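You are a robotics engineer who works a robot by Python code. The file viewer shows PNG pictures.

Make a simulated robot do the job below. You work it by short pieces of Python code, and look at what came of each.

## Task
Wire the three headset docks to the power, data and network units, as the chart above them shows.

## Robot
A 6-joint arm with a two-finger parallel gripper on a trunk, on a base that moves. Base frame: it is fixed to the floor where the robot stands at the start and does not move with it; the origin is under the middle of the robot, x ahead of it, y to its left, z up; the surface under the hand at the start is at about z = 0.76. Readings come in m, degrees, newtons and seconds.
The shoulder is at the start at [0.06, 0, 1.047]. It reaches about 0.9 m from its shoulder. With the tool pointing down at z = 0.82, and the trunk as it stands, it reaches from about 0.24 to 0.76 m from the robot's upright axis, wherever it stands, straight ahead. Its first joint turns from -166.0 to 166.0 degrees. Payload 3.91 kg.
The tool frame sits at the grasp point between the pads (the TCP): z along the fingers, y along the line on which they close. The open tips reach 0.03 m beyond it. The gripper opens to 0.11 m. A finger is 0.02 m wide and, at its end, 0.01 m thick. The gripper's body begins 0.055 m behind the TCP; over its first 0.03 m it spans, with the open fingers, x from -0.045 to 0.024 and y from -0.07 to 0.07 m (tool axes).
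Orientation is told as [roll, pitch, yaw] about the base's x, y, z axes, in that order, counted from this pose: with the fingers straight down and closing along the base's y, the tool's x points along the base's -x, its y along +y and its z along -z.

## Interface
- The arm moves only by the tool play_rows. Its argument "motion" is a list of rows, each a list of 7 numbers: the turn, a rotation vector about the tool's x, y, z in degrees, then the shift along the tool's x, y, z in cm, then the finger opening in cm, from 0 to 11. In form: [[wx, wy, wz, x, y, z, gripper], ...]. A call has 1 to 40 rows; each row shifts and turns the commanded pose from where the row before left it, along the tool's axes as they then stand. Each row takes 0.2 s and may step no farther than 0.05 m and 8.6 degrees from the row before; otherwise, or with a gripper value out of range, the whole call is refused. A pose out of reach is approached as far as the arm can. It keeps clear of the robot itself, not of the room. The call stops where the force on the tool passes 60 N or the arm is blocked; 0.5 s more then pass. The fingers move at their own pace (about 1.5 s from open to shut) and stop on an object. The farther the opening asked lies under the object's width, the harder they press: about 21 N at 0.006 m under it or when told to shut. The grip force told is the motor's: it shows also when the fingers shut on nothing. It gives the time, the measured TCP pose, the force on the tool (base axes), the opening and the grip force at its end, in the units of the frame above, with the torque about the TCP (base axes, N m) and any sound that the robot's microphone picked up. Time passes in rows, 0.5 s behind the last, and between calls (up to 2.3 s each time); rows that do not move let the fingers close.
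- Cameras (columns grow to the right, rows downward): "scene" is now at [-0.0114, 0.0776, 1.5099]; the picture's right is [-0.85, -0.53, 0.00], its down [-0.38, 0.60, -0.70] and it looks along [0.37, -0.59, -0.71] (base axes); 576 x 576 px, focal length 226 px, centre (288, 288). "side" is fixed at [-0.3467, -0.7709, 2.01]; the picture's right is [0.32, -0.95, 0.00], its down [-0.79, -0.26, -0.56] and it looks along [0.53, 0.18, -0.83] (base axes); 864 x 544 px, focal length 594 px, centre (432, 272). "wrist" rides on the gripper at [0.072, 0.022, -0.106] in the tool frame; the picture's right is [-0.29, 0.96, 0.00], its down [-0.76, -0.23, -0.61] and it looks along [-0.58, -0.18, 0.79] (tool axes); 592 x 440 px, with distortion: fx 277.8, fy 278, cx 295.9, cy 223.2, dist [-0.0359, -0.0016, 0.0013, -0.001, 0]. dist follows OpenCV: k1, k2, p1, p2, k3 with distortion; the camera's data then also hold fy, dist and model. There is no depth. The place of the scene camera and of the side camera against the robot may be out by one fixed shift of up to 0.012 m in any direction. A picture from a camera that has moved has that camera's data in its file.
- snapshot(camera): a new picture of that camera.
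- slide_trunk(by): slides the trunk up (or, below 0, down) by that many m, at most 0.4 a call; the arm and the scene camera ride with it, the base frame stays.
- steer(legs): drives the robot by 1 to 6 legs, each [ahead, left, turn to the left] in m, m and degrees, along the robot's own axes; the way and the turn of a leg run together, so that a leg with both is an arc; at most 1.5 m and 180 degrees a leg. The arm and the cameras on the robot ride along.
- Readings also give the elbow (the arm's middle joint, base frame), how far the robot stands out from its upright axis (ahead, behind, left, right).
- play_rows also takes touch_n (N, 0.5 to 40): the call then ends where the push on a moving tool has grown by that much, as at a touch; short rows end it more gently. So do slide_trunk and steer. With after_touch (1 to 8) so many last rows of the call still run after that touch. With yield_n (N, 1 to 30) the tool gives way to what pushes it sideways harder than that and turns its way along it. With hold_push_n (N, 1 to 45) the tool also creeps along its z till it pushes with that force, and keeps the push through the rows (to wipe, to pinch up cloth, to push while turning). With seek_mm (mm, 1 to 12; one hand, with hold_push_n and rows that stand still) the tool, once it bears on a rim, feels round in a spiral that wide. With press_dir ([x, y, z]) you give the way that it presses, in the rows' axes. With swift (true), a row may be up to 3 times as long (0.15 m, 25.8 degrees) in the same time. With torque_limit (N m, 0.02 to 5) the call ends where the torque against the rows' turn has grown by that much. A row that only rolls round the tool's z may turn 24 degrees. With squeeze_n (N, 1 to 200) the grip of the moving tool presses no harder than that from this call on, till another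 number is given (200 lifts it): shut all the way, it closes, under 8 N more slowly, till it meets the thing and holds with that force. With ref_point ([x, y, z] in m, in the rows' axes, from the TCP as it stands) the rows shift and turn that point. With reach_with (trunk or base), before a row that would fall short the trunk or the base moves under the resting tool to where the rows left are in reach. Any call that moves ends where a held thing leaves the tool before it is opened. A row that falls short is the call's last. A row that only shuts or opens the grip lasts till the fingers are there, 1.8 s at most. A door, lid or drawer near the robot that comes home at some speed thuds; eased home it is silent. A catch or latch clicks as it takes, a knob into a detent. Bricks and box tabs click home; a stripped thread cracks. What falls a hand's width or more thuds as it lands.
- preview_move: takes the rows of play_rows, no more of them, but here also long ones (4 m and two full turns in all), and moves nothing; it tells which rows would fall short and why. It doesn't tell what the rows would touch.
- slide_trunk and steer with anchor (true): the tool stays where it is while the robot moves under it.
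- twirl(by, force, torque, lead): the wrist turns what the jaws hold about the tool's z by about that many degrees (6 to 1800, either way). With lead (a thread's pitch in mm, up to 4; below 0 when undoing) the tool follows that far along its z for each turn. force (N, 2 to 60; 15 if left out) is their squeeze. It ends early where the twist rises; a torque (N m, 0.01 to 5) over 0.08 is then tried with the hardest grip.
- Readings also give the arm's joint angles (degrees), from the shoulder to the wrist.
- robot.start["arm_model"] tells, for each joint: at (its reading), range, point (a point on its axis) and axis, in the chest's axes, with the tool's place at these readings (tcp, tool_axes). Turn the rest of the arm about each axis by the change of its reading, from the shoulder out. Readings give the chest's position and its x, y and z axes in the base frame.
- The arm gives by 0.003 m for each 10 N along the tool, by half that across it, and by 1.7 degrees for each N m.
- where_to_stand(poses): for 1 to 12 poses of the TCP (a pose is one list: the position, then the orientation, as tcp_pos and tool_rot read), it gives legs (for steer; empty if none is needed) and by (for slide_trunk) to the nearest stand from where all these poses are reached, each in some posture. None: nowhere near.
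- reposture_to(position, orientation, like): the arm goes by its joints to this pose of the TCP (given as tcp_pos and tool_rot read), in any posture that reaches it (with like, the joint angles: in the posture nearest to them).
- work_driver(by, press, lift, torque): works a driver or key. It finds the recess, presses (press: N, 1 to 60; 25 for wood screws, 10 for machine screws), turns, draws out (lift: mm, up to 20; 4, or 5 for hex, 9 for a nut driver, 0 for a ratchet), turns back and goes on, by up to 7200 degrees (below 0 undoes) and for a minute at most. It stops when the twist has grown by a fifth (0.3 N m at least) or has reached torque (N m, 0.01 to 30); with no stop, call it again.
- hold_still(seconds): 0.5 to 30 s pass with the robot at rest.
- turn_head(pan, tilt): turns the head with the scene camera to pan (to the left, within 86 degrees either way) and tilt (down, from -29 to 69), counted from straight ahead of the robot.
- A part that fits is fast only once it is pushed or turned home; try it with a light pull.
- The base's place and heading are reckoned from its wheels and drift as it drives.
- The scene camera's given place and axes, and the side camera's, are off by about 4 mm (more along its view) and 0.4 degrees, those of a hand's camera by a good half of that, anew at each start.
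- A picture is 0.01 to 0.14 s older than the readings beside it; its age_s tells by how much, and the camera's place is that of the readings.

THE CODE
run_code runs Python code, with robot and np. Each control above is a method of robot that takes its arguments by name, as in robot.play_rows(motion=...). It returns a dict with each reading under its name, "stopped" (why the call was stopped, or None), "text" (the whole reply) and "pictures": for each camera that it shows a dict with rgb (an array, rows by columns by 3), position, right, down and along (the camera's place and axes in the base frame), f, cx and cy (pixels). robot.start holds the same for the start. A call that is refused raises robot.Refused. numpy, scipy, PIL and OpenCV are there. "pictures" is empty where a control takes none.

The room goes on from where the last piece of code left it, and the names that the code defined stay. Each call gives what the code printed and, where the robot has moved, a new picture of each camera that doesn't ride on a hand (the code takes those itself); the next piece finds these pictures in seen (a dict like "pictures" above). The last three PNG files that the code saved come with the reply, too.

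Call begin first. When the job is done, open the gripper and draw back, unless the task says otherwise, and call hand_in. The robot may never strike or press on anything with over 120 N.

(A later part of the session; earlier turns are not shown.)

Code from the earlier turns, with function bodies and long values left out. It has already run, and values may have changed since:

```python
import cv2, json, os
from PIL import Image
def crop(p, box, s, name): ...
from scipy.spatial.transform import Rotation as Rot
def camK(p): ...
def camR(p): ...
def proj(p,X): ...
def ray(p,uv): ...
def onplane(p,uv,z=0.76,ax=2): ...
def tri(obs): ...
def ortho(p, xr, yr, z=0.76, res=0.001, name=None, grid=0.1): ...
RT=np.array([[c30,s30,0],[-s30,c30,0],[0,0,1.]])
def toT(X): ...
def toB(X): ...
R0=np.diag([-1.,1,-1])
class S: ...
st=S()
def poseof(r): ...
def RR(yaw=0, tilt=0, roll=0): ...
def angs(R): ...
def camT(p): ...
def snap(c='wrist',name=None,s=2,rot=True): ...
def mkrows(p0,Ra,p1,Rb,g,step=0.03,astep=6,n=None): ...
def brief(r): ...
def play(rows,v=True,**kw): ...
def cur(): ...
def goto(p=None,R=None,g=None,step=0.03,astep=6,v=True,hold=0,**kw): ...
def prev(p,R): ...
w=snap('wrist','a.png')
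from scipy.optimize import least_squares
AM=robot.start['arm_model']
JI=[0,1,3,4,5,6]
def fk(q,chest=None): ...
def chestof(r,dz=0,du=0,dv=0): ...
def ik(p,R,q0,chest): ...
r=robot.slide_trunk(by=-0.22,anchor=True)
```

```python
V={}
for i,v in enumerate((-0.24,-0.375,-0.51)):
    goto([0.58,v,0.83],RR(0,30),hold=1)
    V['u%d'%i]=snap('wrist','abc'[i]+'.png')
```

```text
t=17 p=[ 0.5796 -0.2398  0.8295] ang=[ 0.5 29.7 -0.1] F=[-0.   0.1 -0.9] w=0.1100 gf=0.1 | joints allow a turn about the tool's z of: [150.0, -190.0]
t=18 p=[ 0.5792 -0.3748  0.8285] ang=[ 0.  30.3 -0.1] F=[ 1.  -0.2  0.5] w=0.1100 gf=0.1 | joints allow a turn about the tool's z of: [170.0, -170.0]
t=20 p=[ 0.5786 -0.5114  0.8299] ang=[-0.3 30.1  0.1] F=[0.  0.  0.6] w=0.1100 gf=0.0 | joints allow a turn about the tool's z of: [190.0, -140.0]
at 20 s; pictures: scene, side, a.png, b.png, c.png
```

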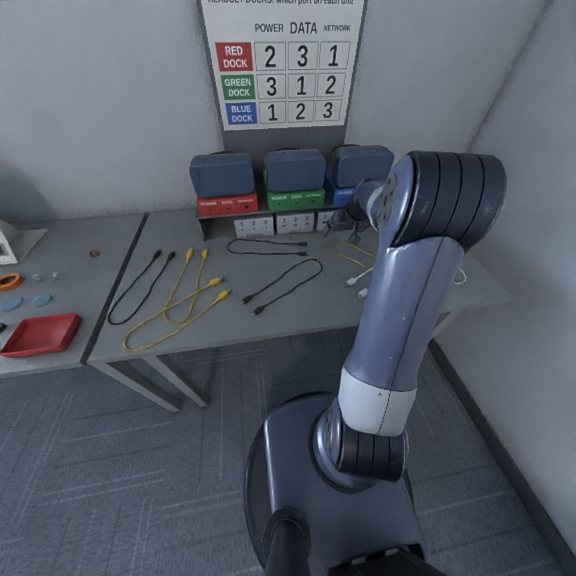

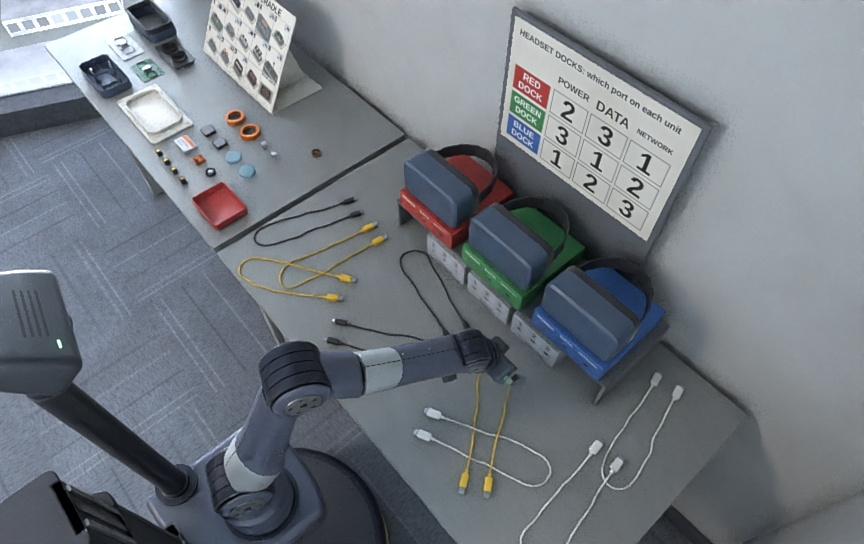

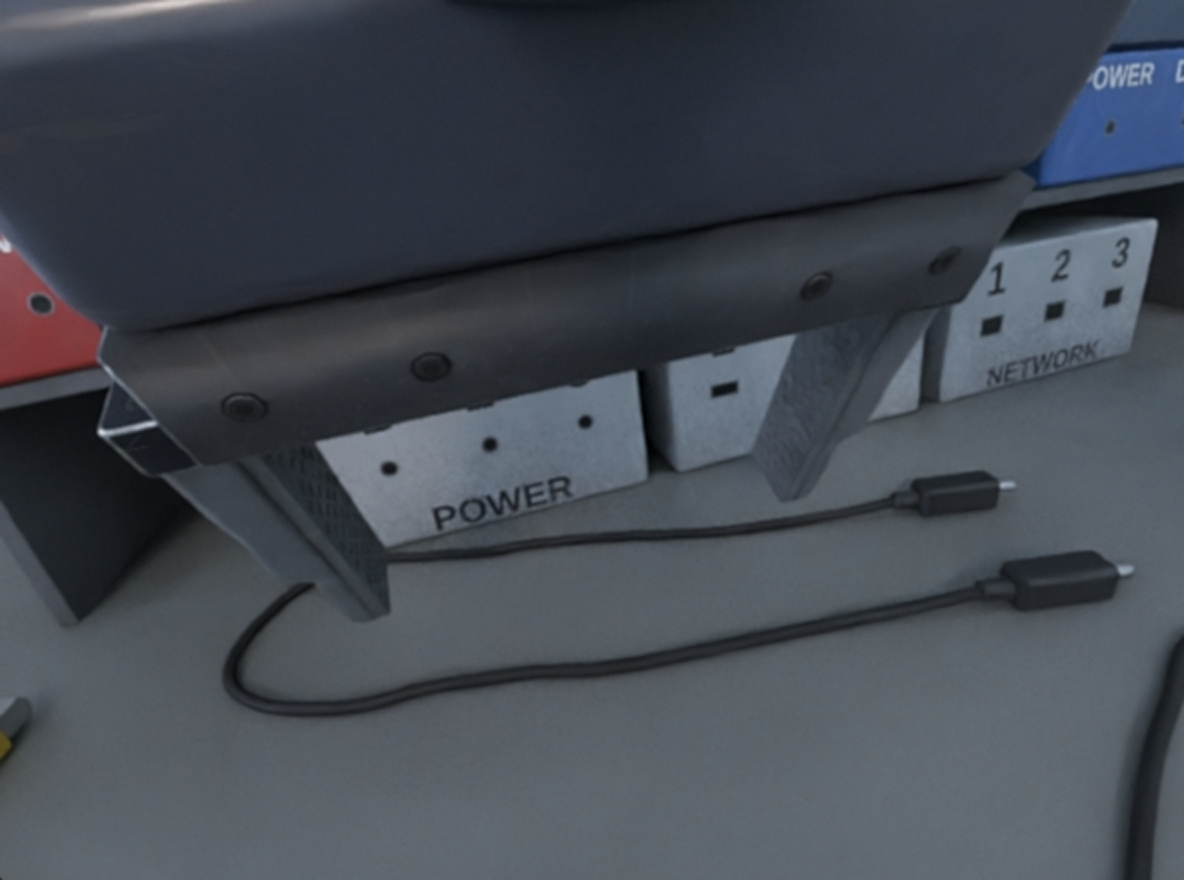

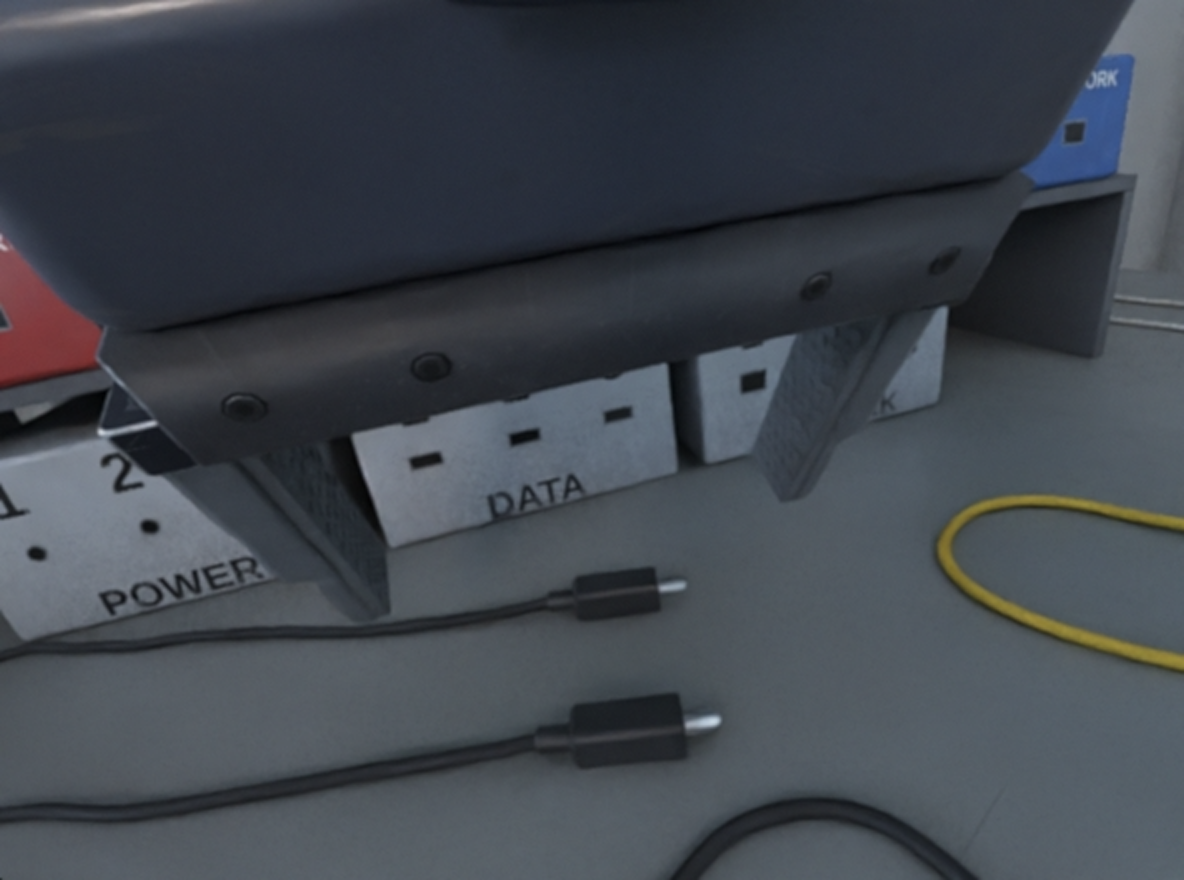

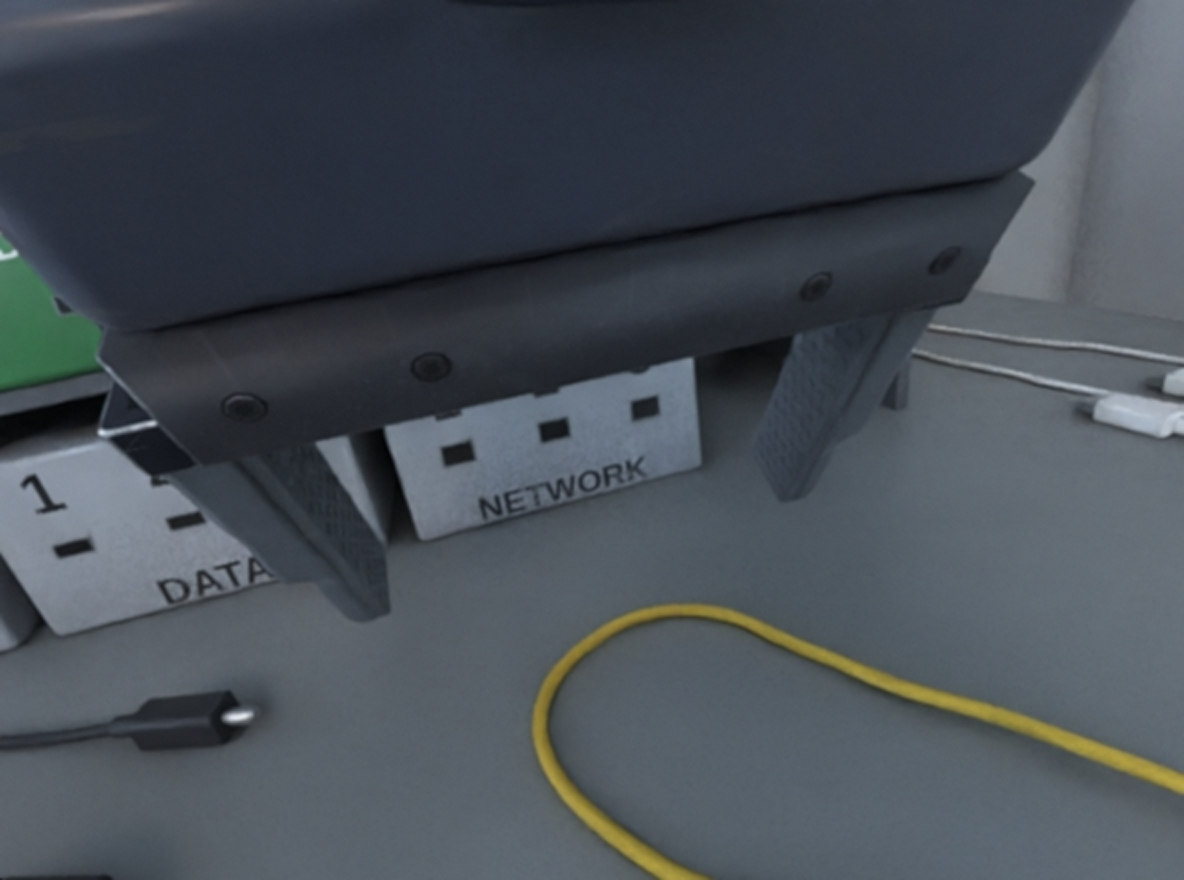

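```python
def d2r(X,Y): return ((1183-X+0.5)/2-0.5,(879-Y+0.5)/2-0.5)
for n,o in [('P2',[('u0',490,444),('u1',150,526)]),('P1',[('u0',390,468),('u1',37,553)]),('D1',[('u0',724,389),('u1',426,460),('u2',73,547)]),('N1',[('u0',991,326),('u1',753,381),('u2',457,453)]),('N3',[('u0',1113,297),('u2',646,407)]),
  ('corner',[('u0',942,401),('u1',706,463),('u2',421,541)]),('tip',[('u0',1016,485),('u1',686,584),('u2',255,713)])]:
    print(n,tri([(V[k],d2r(x,y)) for k,x,y in o]))
for i,v in enumerate((-0.60,-0.375,-0.15)):
    goto([0.57,v,0.925],RR(0,30),hold=1)
    V['d%d'%i]=snap('wrist','abc'[i]+'.png')
```

```text
P2 (array([ 0.6852, -0.2166,  0.7924]), [array([-0.3, -1.4]), array([0.4, 1.5])])
P1 (array([ 0.6845, -0.1746,  0.7925]), [array([-0.3, -1.4]), array([0.4, 1.5])])
D1 (array([ 0.6842, -0.3251,  0.7934]), [array([-0.7, -0.7]), array([1.4, 1.2]), array([-1. , -0.4])])
N1 (array([ 0.6844, -0.4755,  0.794 ]), [array([-0.8, -0.4]), array([1.2, 0.6]), array([-0.6, -0.1])])
N3 (array([ 0.6856, -0.5604,  0.7941]), [array([-0. , -0.2]), array([0.1, 0.3])])
corner (array([ 0.6851, -0.4502,  0.7576]), [array([-0.6, -0.9]), array([0.7, 0.5]), array([-0.1,  0.5])])
tip (array([ 0.6025, -0.4039,  0.7625]), [array([-0.9, -0.5]), array([1.3, 1.2]), array([-0.7, -0.5])])
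t=22 p=[ 0.5716 -0.599   0.9278] ang=[ 0.2 30.2  0.1] F=[-0.9  0.5 -0.5] w=0.1100 gf=0.0 | joints allow a turn about the tool's z of: [200.0, -140.0]
t=24 p=[ 0.5699 -0.3769  0.9215] ang=[ 0.1 29.8 -0.1] F=[0.5 0.2 0. ] w=0.1100 gf=0.0 | joints allow a turn about the tool's z of: [170.0, -170.0]
t=26 p=[ 0.5706 -0.1478  0.9255] ang=[ 0.1 29.8 -0.1] F=[-0.5 -0.7  0.1] w=0.1100 gf=0.1 | joints allow a turn about the tool's z of: [140.0, -200.0]
at 26 s; pictures: scene, side, a.png, b.png, c.png
```

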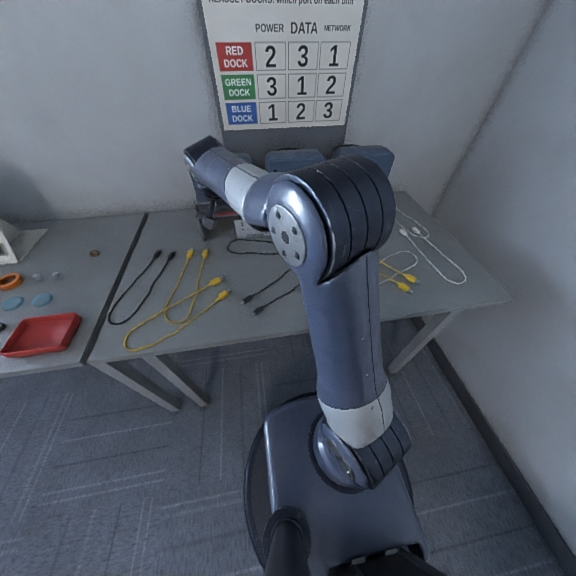

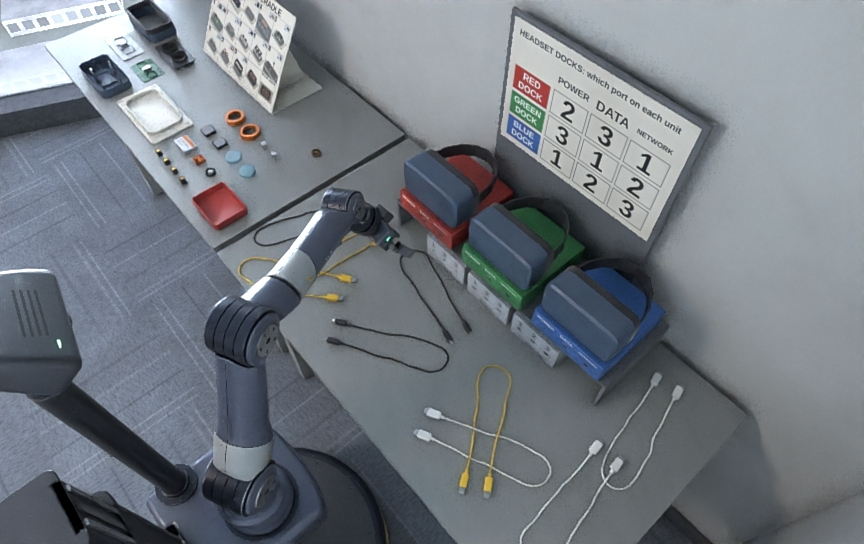

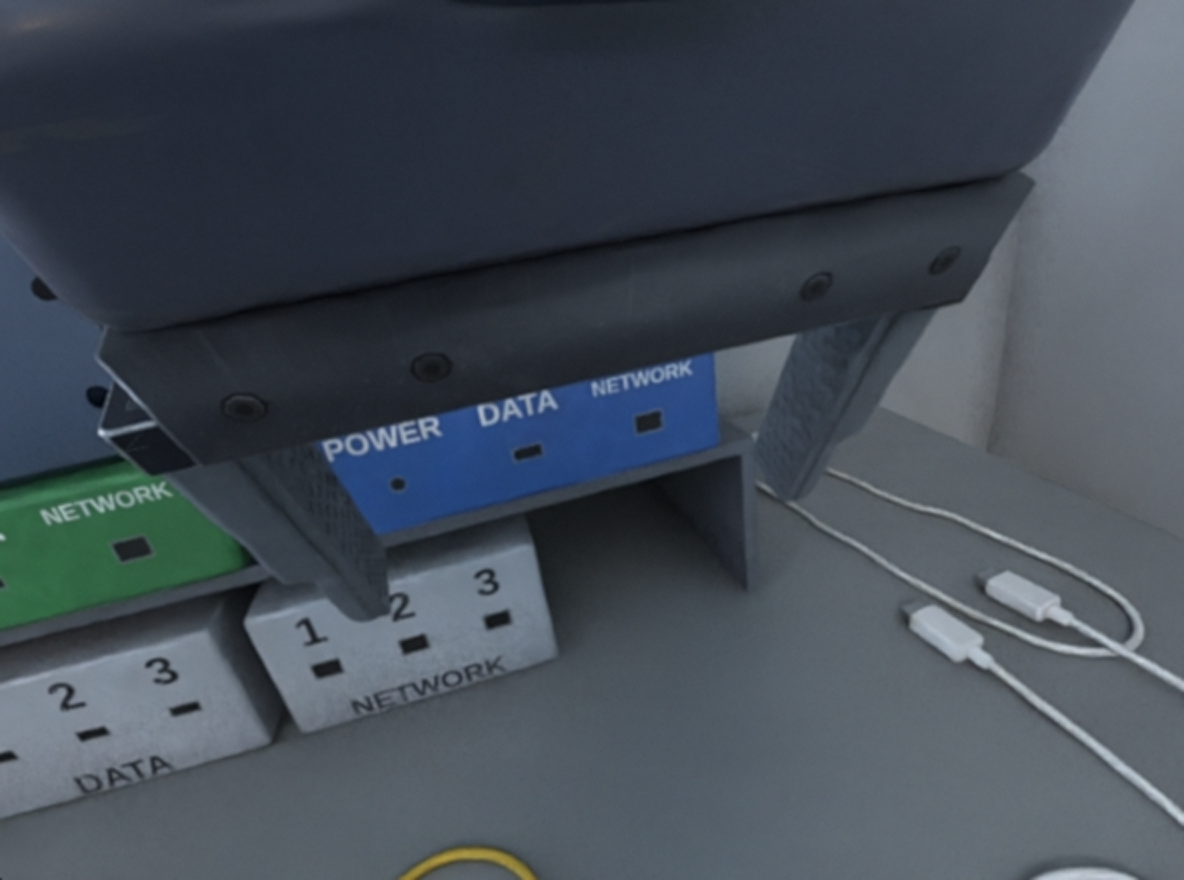

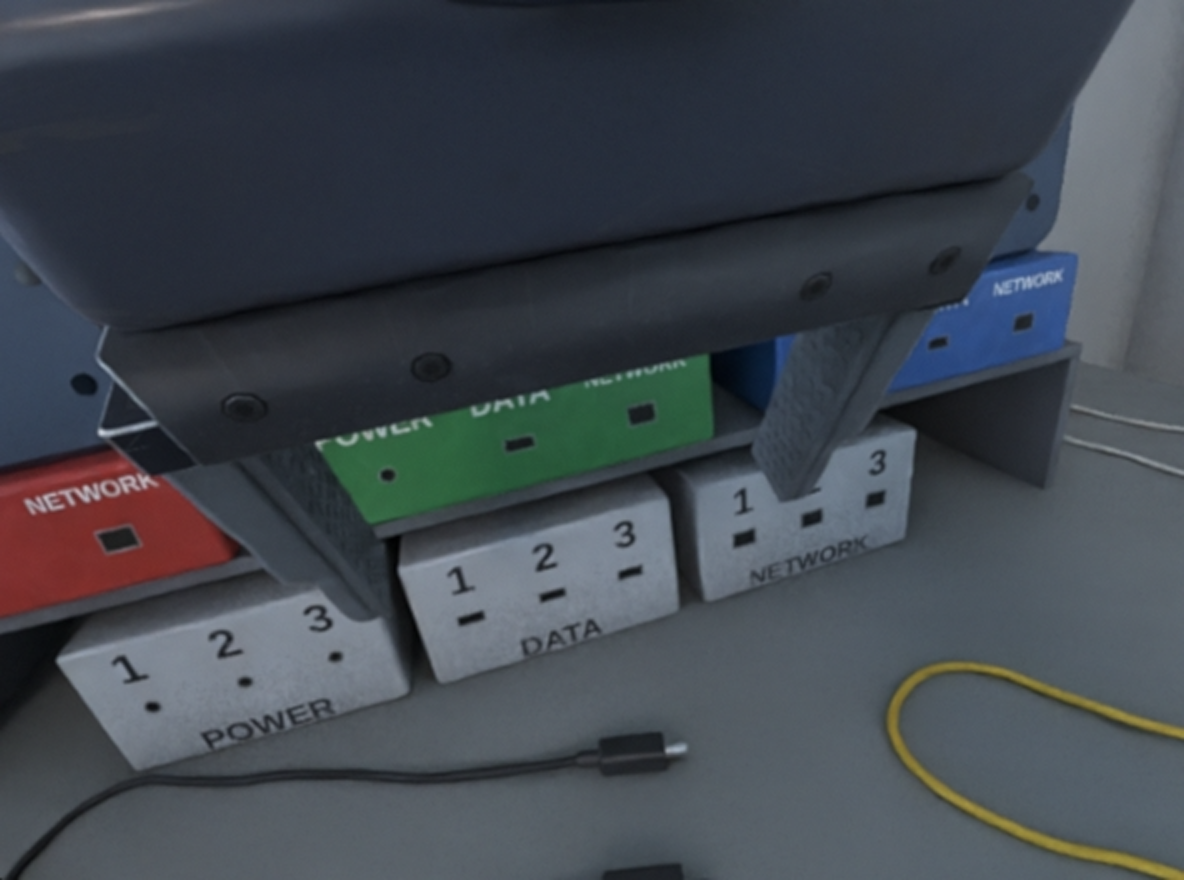

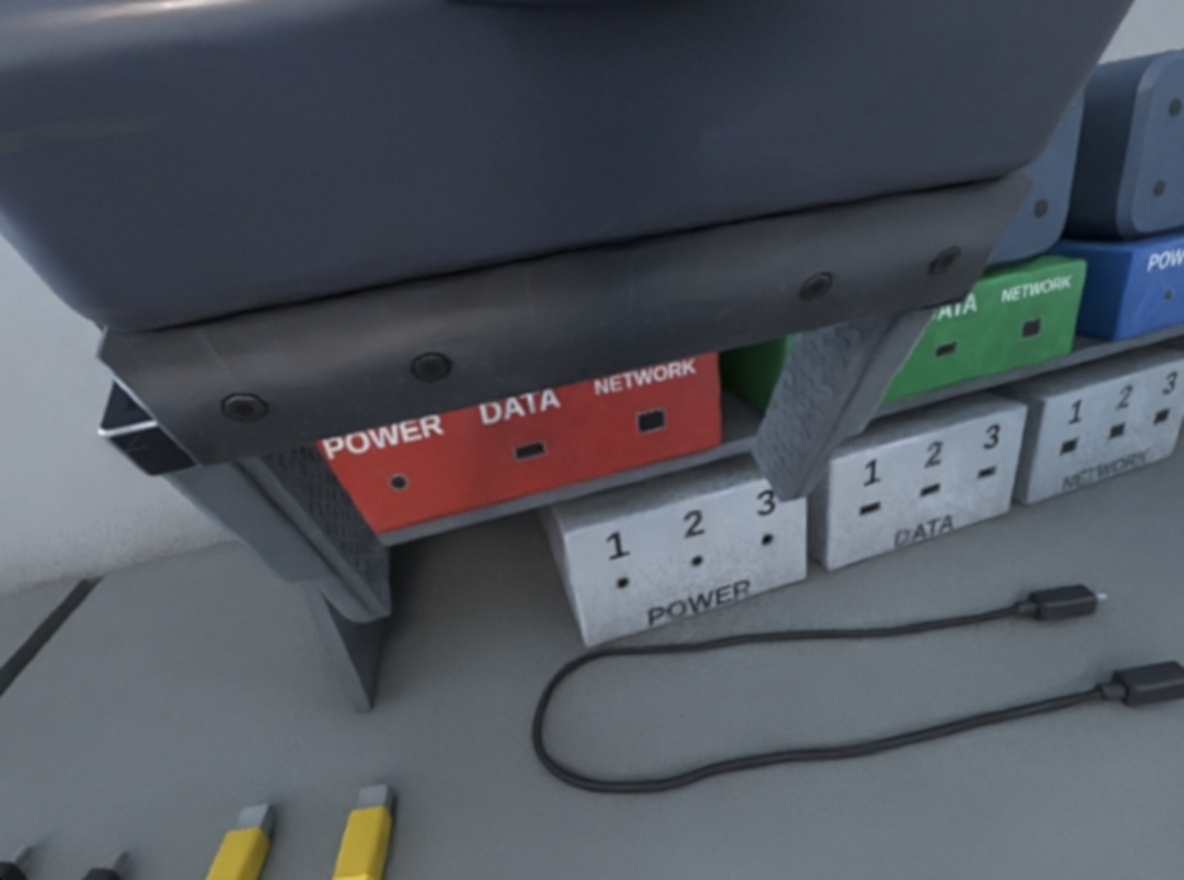

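```python
print(tri([(V['d0'],d2r(132,549)),(V['d1'],d2r(641,414)),(V['d2'],d2r(1032,328))]))
print(tri([(V['d0'],d2r(649,422)),(V['d1'],d2r(1023,323))]))
print(tri([(V['d1'],d2r(117,539)),(V['d2'],d2r(651,421))]))
for k,x,y in [('d2',399,482),('d2',529,450),('d2',651,421),('d1',388,474),('d1',520,443),('d1',641,414),('d0',398,484),('d0',528,452),('d0',649,422)]:
    print(onplane(V[k],d2r(x,y),0.685,0))
for k in V:
    p=V[k]; print(k,p['R'].T@(p['position']-p['tcp']),p['R'].T@p['along'],p['age_s'])
print(robot.snapshot(camera='wrist').keys())
for i in range(3):
    st.r=robot.hold_still(seconds=0.5); print(brief(st.r),st.r['joint angles'])
```

```text
(array([ 0.6828, -0.4248,  0.8794]), [array([-0.1, -0. ]), array([ 0.1, -0.1]), array([-0.1,  0.1])])
(array([ 0.6841, -0.649 ,  0.8796]), [array([-0.1, -0.5]), array([0.1, 0.4])])
(array([ 0.6835, -0.1992,  0.8784]), [array([-0. , -0.2]), array([0. , 0.2])])
[ 0.685  -0.082   0.8772]
[ 0.685  -0.1405  0.8776]
[ 0.685  -0.1997  0.8776]
[ 0.685  -0.3091  0.8784]
[ 0.685  -0.3677  0.8783]
[ 0.685  -0.4256  0.8785]
[ 0.685 -0.533  0.879]
[ 0.685  -0.5911  0.8793]
[ 0.685  -0.6493  0.8797]
u0 [ 0.0716  0.0219 -0.1068] [-0.582  -0.1764  0.7938] 0.028
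u1 [ 0.073   0.0216 -0.1063] [-0.5812 -0.1782  0.7939] 0.027
u2 [ 0.0721  0.0223 -0.1066] [-0.582  -0.1772  0.7937] 0.042
d0 [ 0.0732  0.0229 -0.1055] [-0.5807 -0.1779  0.7944] 0.04
d1 [ 0.0726  0.022  -0.1067] [-0.582  -0.1779  0.7936] 0.037
d2 [ 0.0732  0.0236 -0.1071] [-0.5812 -0.1788  0.794 ] 0.035
dict_keys(['stopped', 'text', 'taken', 'pictures'])
t=27 p=[ 0.5708 -0.1478  0.9254] ang=[ 0.1 29.8 -0.1] F=[-0.1 -0.8 -0.8] w=0.1100 gf=0.0 | mean force: [-0.3, 0.11, 0.19] [-24.8, 30.9, 0.0, 62.8, -14.5, 59.8, 30.0]
t=27 p=[ 0.5708 -0.1478  0.9254] ang=[ 0.1 29.8 -0.1] F=[ 0.2 -0.7 -0.7] w=0.1100 gf=0.0 | mean force: [0.17, -0.05, 0.22] [-24.8, 30.9, 0.0, 62.8, -14.5, 59.8, 30.0]
t=28 p=[ 0.5708 -0.1478  0.9254] ang=[ 0.1 29.8 -0.1] F=[ 0.3 -0.9  2. ] w=0.1100 gf=0.0 | mean force: [0.22, 0.43, -0.08] [-24.8, 30.9, 0.0, 62.8, -14.5, 59.8, 30.0]
at 28 s; pictures: scene, side
```

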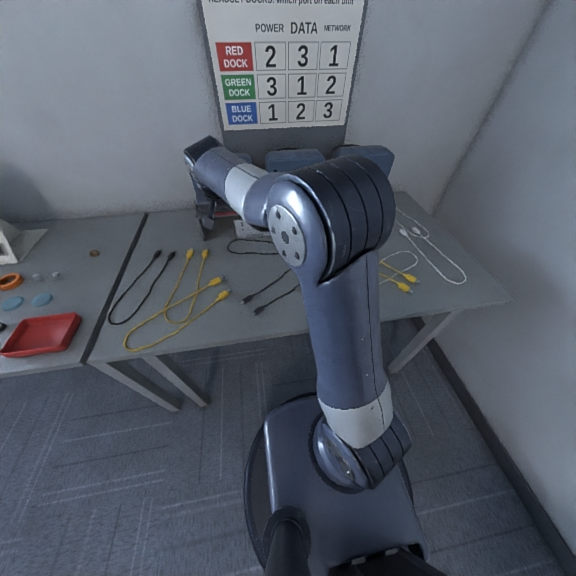

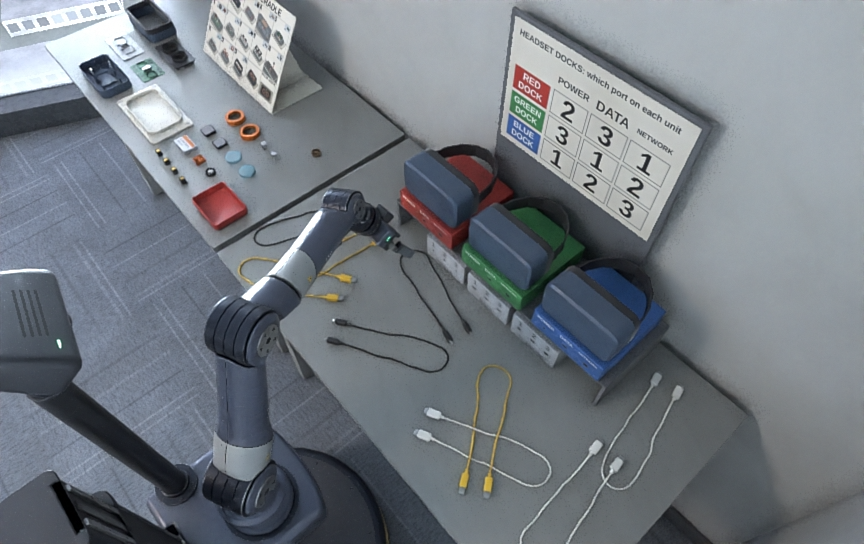

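```python
PORT={}
for n,v in zip(['P1','P2','P3','D1','D2','D3','N1','N2','N3'],[-0.1746,-0.2166,-0.2586,-0.3251,-0.367,-0.409,-0.4755,-0.518,-0.560]): PORT[n]=np.array([0.6845,v,0.7925+(-0.17-v)*0.004])
for n,v in zip(['rP','rD','rN','gP','gD','gN','bP','bD','bN'],[-0.082,-0.1405,-0.1992,-0.3085,-0.367,-0.425,-0.533,-0.591,-0.649]): PORT[n]=np.array([0.6838,v,0.8778+(-0.08-v)*0.004])
def kind(n): return n[0] if n[0] in 'PDN' else n[1]
def facepatch(p,X,hw=0.014,hh=0.012,res=0.0002):
    vs=X[1]-np.arange(-hw,hw+1e-9,res); zs=X[2]-np.arange(-hh,hh+1e-9,res)
    ZZ,VV=np.meshgrid(zs,vs,indexing='ij')
    uv=proj(p,np.c_[np.full(ZZ.size,X[0]),VV.ravel(),ZZ.ravel()]).astype(np.float32)
    return cv2.remap(np.ascontiguousarray(p['rgb']),uv[:,0].reshape(ZZ.shape),uv[:,1].reshape(ZZ.shape),cv2.INTER_CUBIC),vs,zs,uv
GM=np.zeros((440,592),np.uint8)
poly=[(0,0),(1135,0),(1032,165),(1037,182),(965,305),(935,315),(865,430),(805,500),(780,503),(750,458),(795,338),(320,445),(390,540),(392,615),(355,625),(315,588),(280,585),(160,480),(95,435),(95,330),(0,185)]
cv2.fillPoly(GM,[np.array([d2r(*q) for q in poly]).round().astype(np.int32)],1)
SZ={'P':(0.0032,0.0032),'D':(0.0065,0.003),'N':(0.0062,0.0048)}
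def detect(p,n,X=None,mask=GM,dbg=None,tol=0.005):
    X=PORT[n] if X is None else X; hw,hh=SZ[kind(n)]
    cs=proj(p,[X+[0,a*(hw+0.003),b*(hh+0.003)] for a in(-1,0,1) for b in(-1,0,1)])
    if (cs<3).any() or (cs[:,0]>588).any() or (cs[:,1]>436).any(): return None
    if mask is not None and mask[cs[:,1].round().astype(int),cs[:,0].round().astype(int)].any(): return None
    im,vs,zs,_=facepatch(p,X); g=cv2.GaussianBlur(im.max(2).astype(np.float32),(0,0),1.5)
    H,W=g.shape; a,b=int(hw/0.0002),int(hh/0.0002)
    m=int(tol/0.0002); box=cv2.blur(g,(int(a*1.4)|1,int(b*1.4)|1))[H//2-m:H//2+m+1,W//2-m:W//2+m+1]
    j,i=np.unravel_index(box.argmin(),box.shape); j+=H//2-m;i+=W//2-m
    lo=g[j,i]; ring=g[max(0,j-b-12):j+b+13,max(0,i-a-12):i+a+13]; hi=np.percentile(ring,70)
    if hi-lo<25: return None
    lab=cv2.connectedComponents((g<lo+0.4*(hi-lo)).astype(np.uint8))[1]; mk=lab==lab[j,i]
    if mk[0].any() or mk[-1].any() or mk[:,0].any() or mk[:,-1].any(): return None
    jj,ii=np.nonzero(mk); c=np.array([X[0],vs[0]-ii.mean()*0.0002,zs[0]-jj.mean()*0.0002])
    ar=mk.sum()*0.04; ex=4e6*hw*hh*(0.785 if kind(n)=='P' else 1)
    if not 0.45<ar/ex<1.4: return None
    if dbg is not None:
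        im=im.copy(); cv2.drawMarker(im,(int(round(ii.mean())),int(round(jj.mean()))),(255,255,0),0,9); cv2.putText(im,n,(2,12),0,0.45,(255,255,0)); dbg.append(im)
    return proj(p,c)[0],c,(ii.std()*0.2*12**.5,jj.std()*0.2*12**.5)
def mosaic(ims,nc,name):
    ims=list(ims)
    while len(ims)%nc: ims.append(np.zeros_like(ims[0]))
    Image.fromarray(np.vstack([np.hstack(ims[i:i+nc]) for i in range(0,len(ims),nc)])).save(name)
poses=[([0.56,-0.2,0.90],(-25,35,0)),([0.55,-0.3,0.90],(-20,25,15)),([0.52,-0.37,0.92],(0,38,-15)),([0.55,-0.45,0.90],(20,32,0)),([0.57,-0.52,0.88],(30,30,10)),([0.60,-0.45,0.93],(10,30,-12)),([0.61,-0.36,0.86],(0,28,0)),([0.61,-0.29,0.93],(5,32,10)),([0.61,-0.21,0.84],(5,30,0))]
for i,(p,a) in enumerate(poses):
    goto(p,RR(*a),hold=2,v=False); V['c%d'%i]=snap()
dbg=[];OBS=[]
for k,p in V.items():
    for n in PORT:
        d=detect(p,n,dbg=dbg)
        if d: OBS.append((k,n,d[0]))
print(len(OBS)); mosaic(dbg,12,'a.png')
```

```text
134
at 43 s; pictures: scene, side, a.png
```

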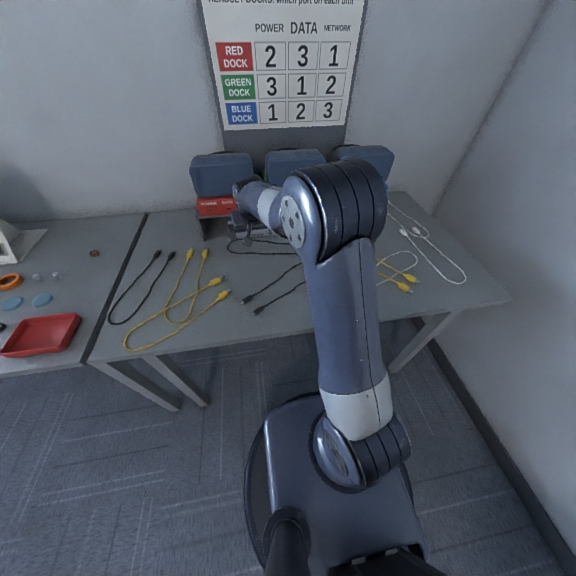

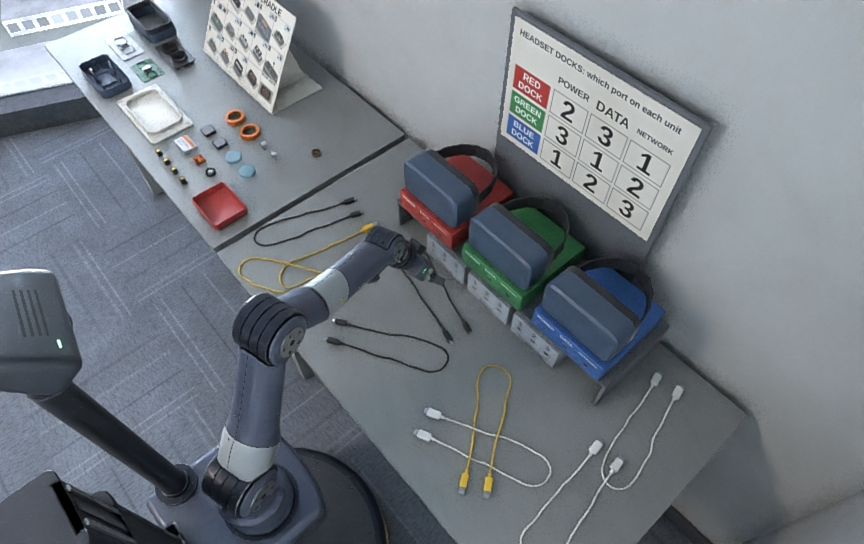

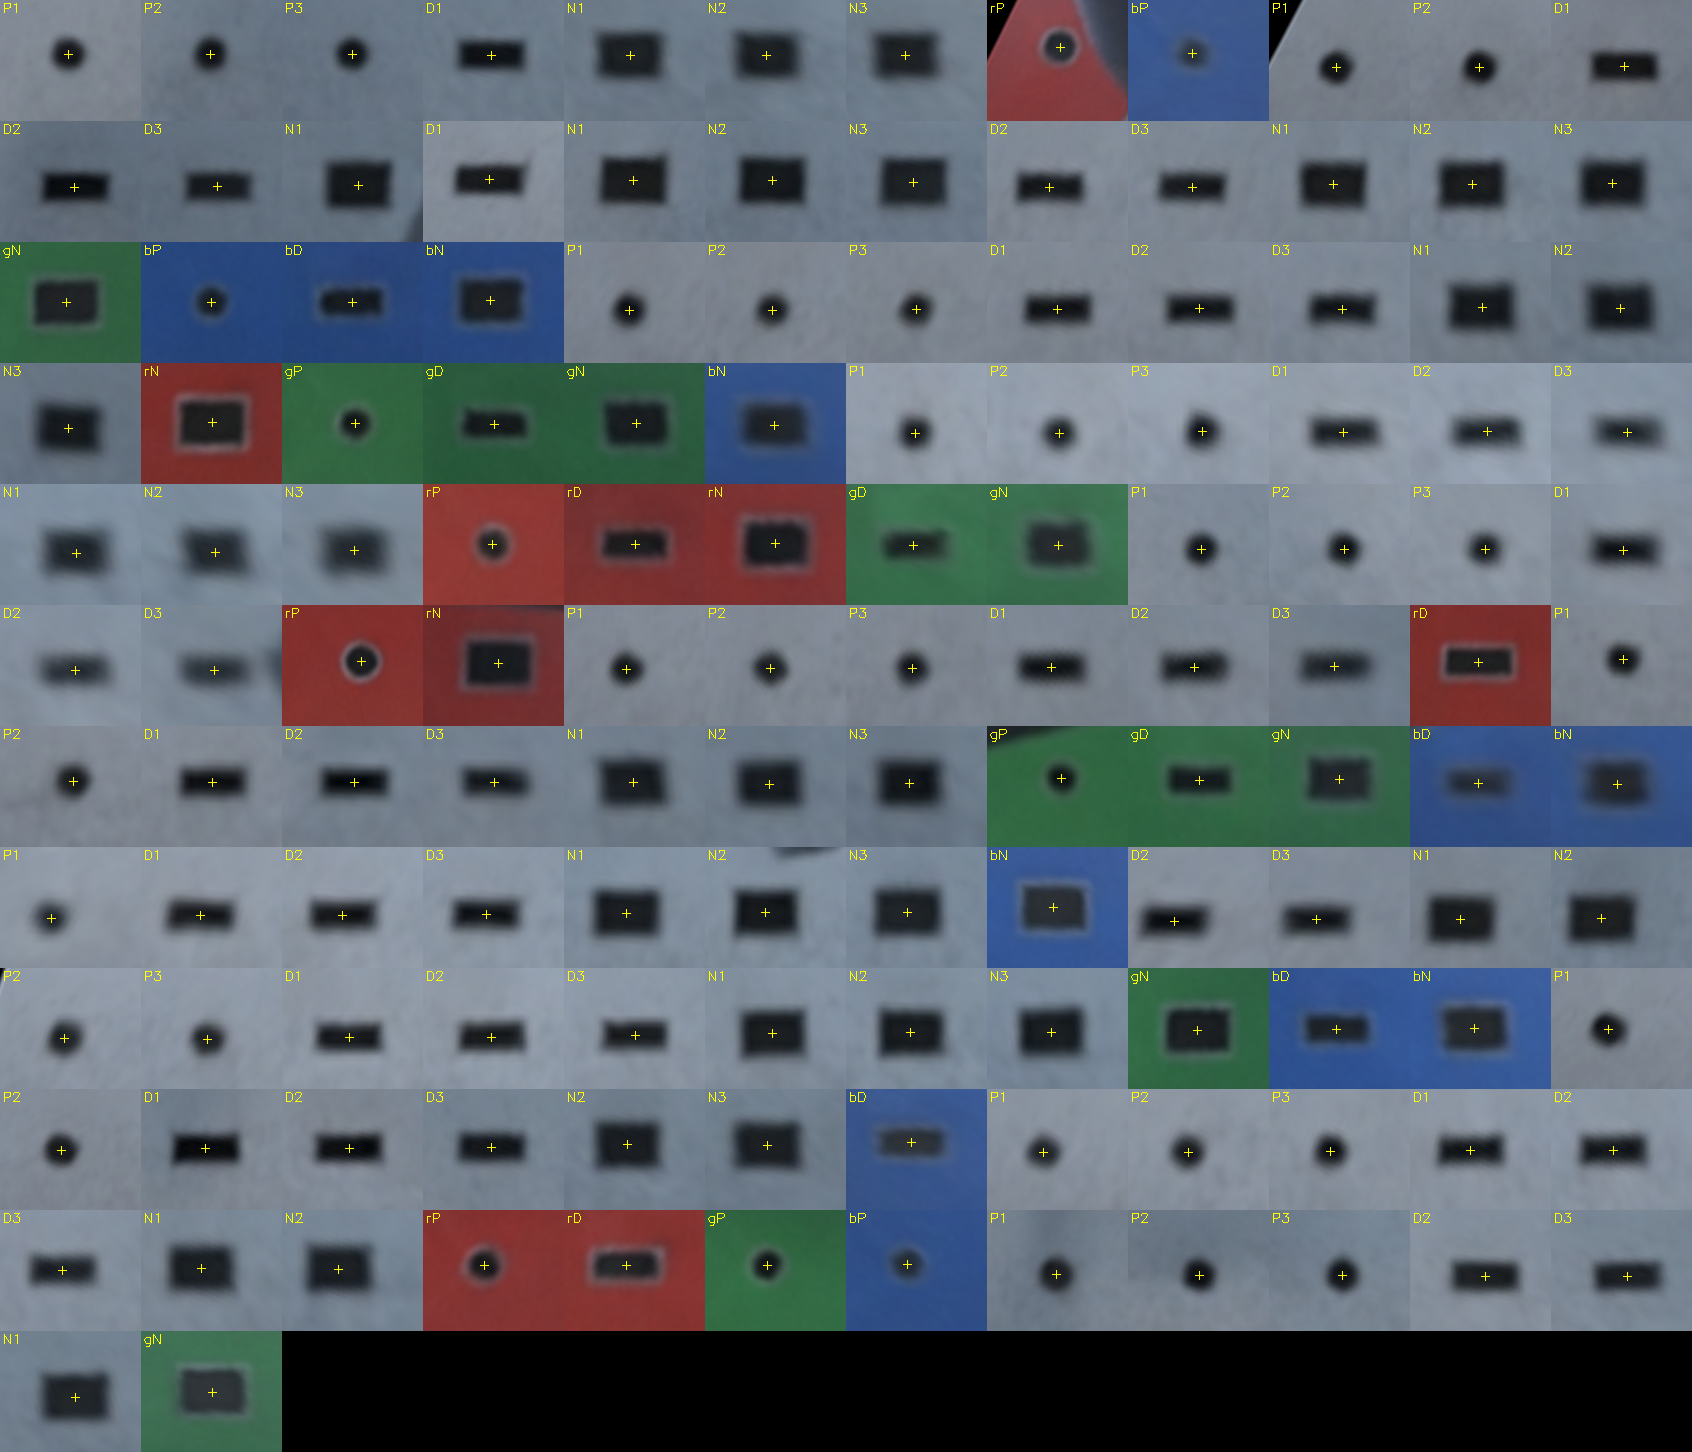

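```python
def withpose(p,pos,R):
    q=dict(p); q['position']=pos; q['right'],q['down'],q['along']=R[:,0],R[:,1],R[:,2]; return q
def dcam(p,d):
    R=camR(p); return withpose(p,p['position']+R@d[:3],R@Rot.from_rotvec(d[3:]).as_matrix())
keys=list(V); names=list(PORT)
HEp=np.mean([V[k]['R'].T@(V[k]['position']-V[k]['tcp']) for k in keys],0)
HER=Rot.from_matrix([V[k]['R'].T@camR(V[k]) for k in keys]).mean().as_matrix()
print(HEp,np.std([V[k]['R'].T@(V[k]['position']-V[k]['tcp']) for k in keys],0)); print(HER)
def bundle(src,sp=0.0006,sr=0.0015):
    base={k:(V[k] if src=='cam' else withpose(V[k],V[k]['tcp']+V[k]['R']@HEp,V[k]['R']@HER)) for k in keys}
    by={k:[(names.index(n),uv) for kk,n,uv in OBS if kk==k] for k in keys}
    def f(x):
        he=x[:6];X=x[6:60].reshape(18,3);dv=x[60:].reshape(-1,6);res=[he[:3]/0.003,he[3:]/0.005]
        for i,k in enumerate(keys):
            q=dcam(dcam(base[k],he),dv[i]); res+= [dv[i,:3]/sp,dv[i,3:]/sr]
            res.append(((proj(q,X[[a for a,_ in by[k]]])-np.array([b for _,b in by[k]]))/0.15).ravel())
        return np.concatenate(res)
    x0=np.r_[np.zeros(6),np.array([PORT[n] for n in names]).ravel(),np.zeros(6*len(keys))]
    s=least_squares(f,x0,x_scale=0.001,loss='soft_l1',f_scale=2)
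    cov=np.linalg.inv(s.jac.T@s.jac)
    print(src,'cost',s.cost,'he',s.x[:3]*1000,np.degrees(s.x[3:6]),'sd',np.sqrt(np.diag(cov))[:6]*1000); dv=s.x[60:].reshape(-1,6); print(dv[:,:3].std(0)*1000,np.degrees(dv[:,3:].std(0)))
    return s
s1=bundle('cam'); s2=bundle('tcp')
for n,a,b in zip(names,s1.x[6:60].reshape(18,3),s2.x[6:60].reshape(18,3)): print(n,a,b)
print((s1.x[60:].reshape(-1,6)*1000).round(1))
```

```text
[ 0.0725  0.0223 -0.1066] [0.0008 0.0006 0.0005]
[[-0.2904 -0.7601 -0.5813]
 [ 0.9569 -0.2303 -0.1768]
 [ 0.0005 -0.6076  0.7942]]
cam cost 45.32546900645369 he [-1.3352  3.4666 -3.8687] [-0.0939  0.0808  0.0462] sd [0.891  1.2273 1.0684 1.7977 1.539  1.5344]
[0.5046 0.4923 0.4155] [0.0447 0.0406 0.0642]
tcp cost 40.814562613274234 he [-0.4591  2.1442 -3.0112] [-0.1035 -0.0085  0.0591] sd [0.8852 1.1919 1.0834 1.8011 1.51   1.5677]
[0.4302 0.4183 0.2876] [0.0548 0.0484 0.0423]
P1 [ 0.6803 -0.1754  0.7978] [ 0.6809 -0.1749  0.7964]
P2 [ 0.6805 -0.2175  0.7979] [ 0.681  -0.217   0.7965]
P3 [ 0.6807 -0.2595  0.798 ] [ 0.6812 -0.259   0.7966]
D1 [ 0.6811 -0.3255  0.798 ] [ 0.6814 -0.325   0.7967]
D2 [ 0.6812 -0.3676  0.7981] [ 0.6814 -0.367   0.7969]
D3 [ 0.6815 -0.4096  0.7982] [ 0.6817 -0.409   0.7969]
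N1 [ 0.6817 -0.4757  0.7984] [ 0.6819 -0.475   0.7971]
N2 [ 0.6819 -0.5176  0.7984] [ 0.682  -0.5169  0.7972]
N3 [ 0.6822 -0.5596  0.7985] [ 0.6822 -0.5589  0.7972]
rP [ 0.6796 -0.0842  0.884 ] [ 0.6803 -0.0838  0.8825]
rD [ 0.6802 -0.1422  0.884 ] [ 0.6807 -0.1418  0.8825]
rN [ 0.6804 -0.2004  0.8841] [ 0.6809 -0.1999  0.8827]
gP [ 0.6808 -0.3095  0.8842] [ 0.6813 -0.3089  0.8828]
gD [ 0.6817 -0.3674  0.8839] [ 0.682  -0.3668  0.8825]
gN [ 0.6814 -0.4256  0.8844] [ 0.6817 -0.4249  0.883 ]
bP [ 0.6818 -0.5345  0.8845] [ 0.682  -0.5338  0.8832]
bD [ 0.6823 -0.5924  0.8844] [ 0.6824 -0.5918  0.8831]
bN [ 0.6827 -0.6505  0.8845] [ 0.6826 -0.6498  0.8832]
[[-0.  -1.3 -0.1  0.6 -0.8 -0.9]
 [ 1.2  0.2  0.3 -0.   1.6  1.8]
 [ 0.7 -0.5  0.5  0.3  0.2 -1.7]
 [-0.3  0.2 -0.2  0.7 -0.6  1.4]
 [ 0.9 -0.  -0.2 -0.5 -0.2 -0.4]
 [-0.4  0.3  0.8 -0.5  0.2 -0. ]
 [-0.3  0.4 -0.1 -1.5  0.1 -0.5]
 [-0.1  0.1 -0.2 -0.1 -0.3  0.6]
 [-0.3 -0.5 -0.3  0.6 -0.1 -1.6]
 [-0.1  0.3  0.2 -0.3  0.6  1. ]
 [-0.1  0.7 -0.1 -1.   0.2 -0.2]
 [-0.2  0.4 -0.8 -0.4 -1.   1.4]
 [-0.3 -0.6  0.8  1.7 -0.8  1. ]
 [-0.5  0.  -0.2  0.7  0.  -0.1]
 [ 0.4  0.2 -0.2 -0.3  1.2 -1.6]]
at 43 s; pictures: none, as the robot has not moved
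```

```python
he=(s1.x[:6]+s2.x[:6])/2
PX=(s1.x[6:60]+s2.x[6:60]).reshape(18,3)/2
for n,x in zip(names,PX): PORT[n]=x.copy()
CP=HEp+HER@he[:3]; CR=HER@Rot.from_rotvec(he[3:]).as_matrix()   # true camera in tool
print(CP)
def fix(p):
    if p.get('fixed'): return p
    Ra=camR(p)@HER.T; pa=p['position']-Ra@HEp
    R=Rot.from_matrix([Ra,p['R']]).mean().as_matrix(); t=(pa+p['tcp'])/2
    q=withpose(p,t+R@CP,R@CR); q['tcp']=t;q['R']=R;q['fixed']=True; return q
for k in V: V[k]=fix(V[k])
def W(name=None,s=2): return fix(snap('wrist',name,s))
def toolcam(p): return withpose(p,CP,CR)
def zoom(p,X,half=40,s=8,name=None,draw=None):
    c=proj(p,X)[0] if len(X)==3 else np.array(X); x0,y0=int(round(c[0]))-half,int(round(c[1]))-half
    M=np.array([[-1/s,0,x0+2*half],[0,-1/s,y0+2*half]])
    im=cv2.warpAffine(np.ascontiguousarray(p['rgb']),M,(2*half*s,2*half*s),flags=cv2.INTER_CUBIC|cv2.WARP_INVERSE_MAP)
    if draw is not None:
        for pl in draw:
            uv=proj(p,pl); q=np.c_[(x0+2*half-uv[:,0])*s,(y0+2*half-uv[:,1])*s]
            cv2.polylines(im,[(q*16).round().astype(np.int32)],False,(255,40,40),1,cv2.LINE_AA,4)
    if name: Image.fromarray(im).save(name)
    return im,(lambda X,Y:(x0+2*half-X/s,y0+2*half-Y/s))
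goto([0.52,-0.10,0.86],RR(0,10),v=False); goto([0.62,-0.01,0.82],RR(0,10),hold=1); V['y0']=W('a.png')
goto([0.60,-0.01,0.83],RR(70,10),hold=1); V['y1']=W('b.png')
goto([0.52,-0.04,0.83],RR(-60,10),hold=1); V['y2']=W('c.png')
```

```text
[ 0.0726  0.0214 -0.111 ]
t=47 p=[ 0.621  -0.0094  0.8196] ang=[-0.5  9.7  0.1] F=[-0.1 -0.5  0.2] w=0.1100 gf=0.1 | joints allow a turn about the tool's z of: [140.0, -200.0]
t=50 p=[ 0.5989 -0.0111  0.8299] ang=[70.3  9.9  0.1] F=[-0.1  0.4  0.8] w=0.1100 gf=0.0 | joints allow a turn about the tool's z of: [210.0, -130.0]
t=55 p=[ 0.5189 -0.0387  0.8293] ang=[-60.1  10.1   0.2] F=[ 1.  -0.3 -0.8] w=0.1100 gf=0.1 | joints allow a turn about the tool's z of: [70.0, -270.0]
at 55 s; pictures: scene, side, a.png, b.png, c.png
```

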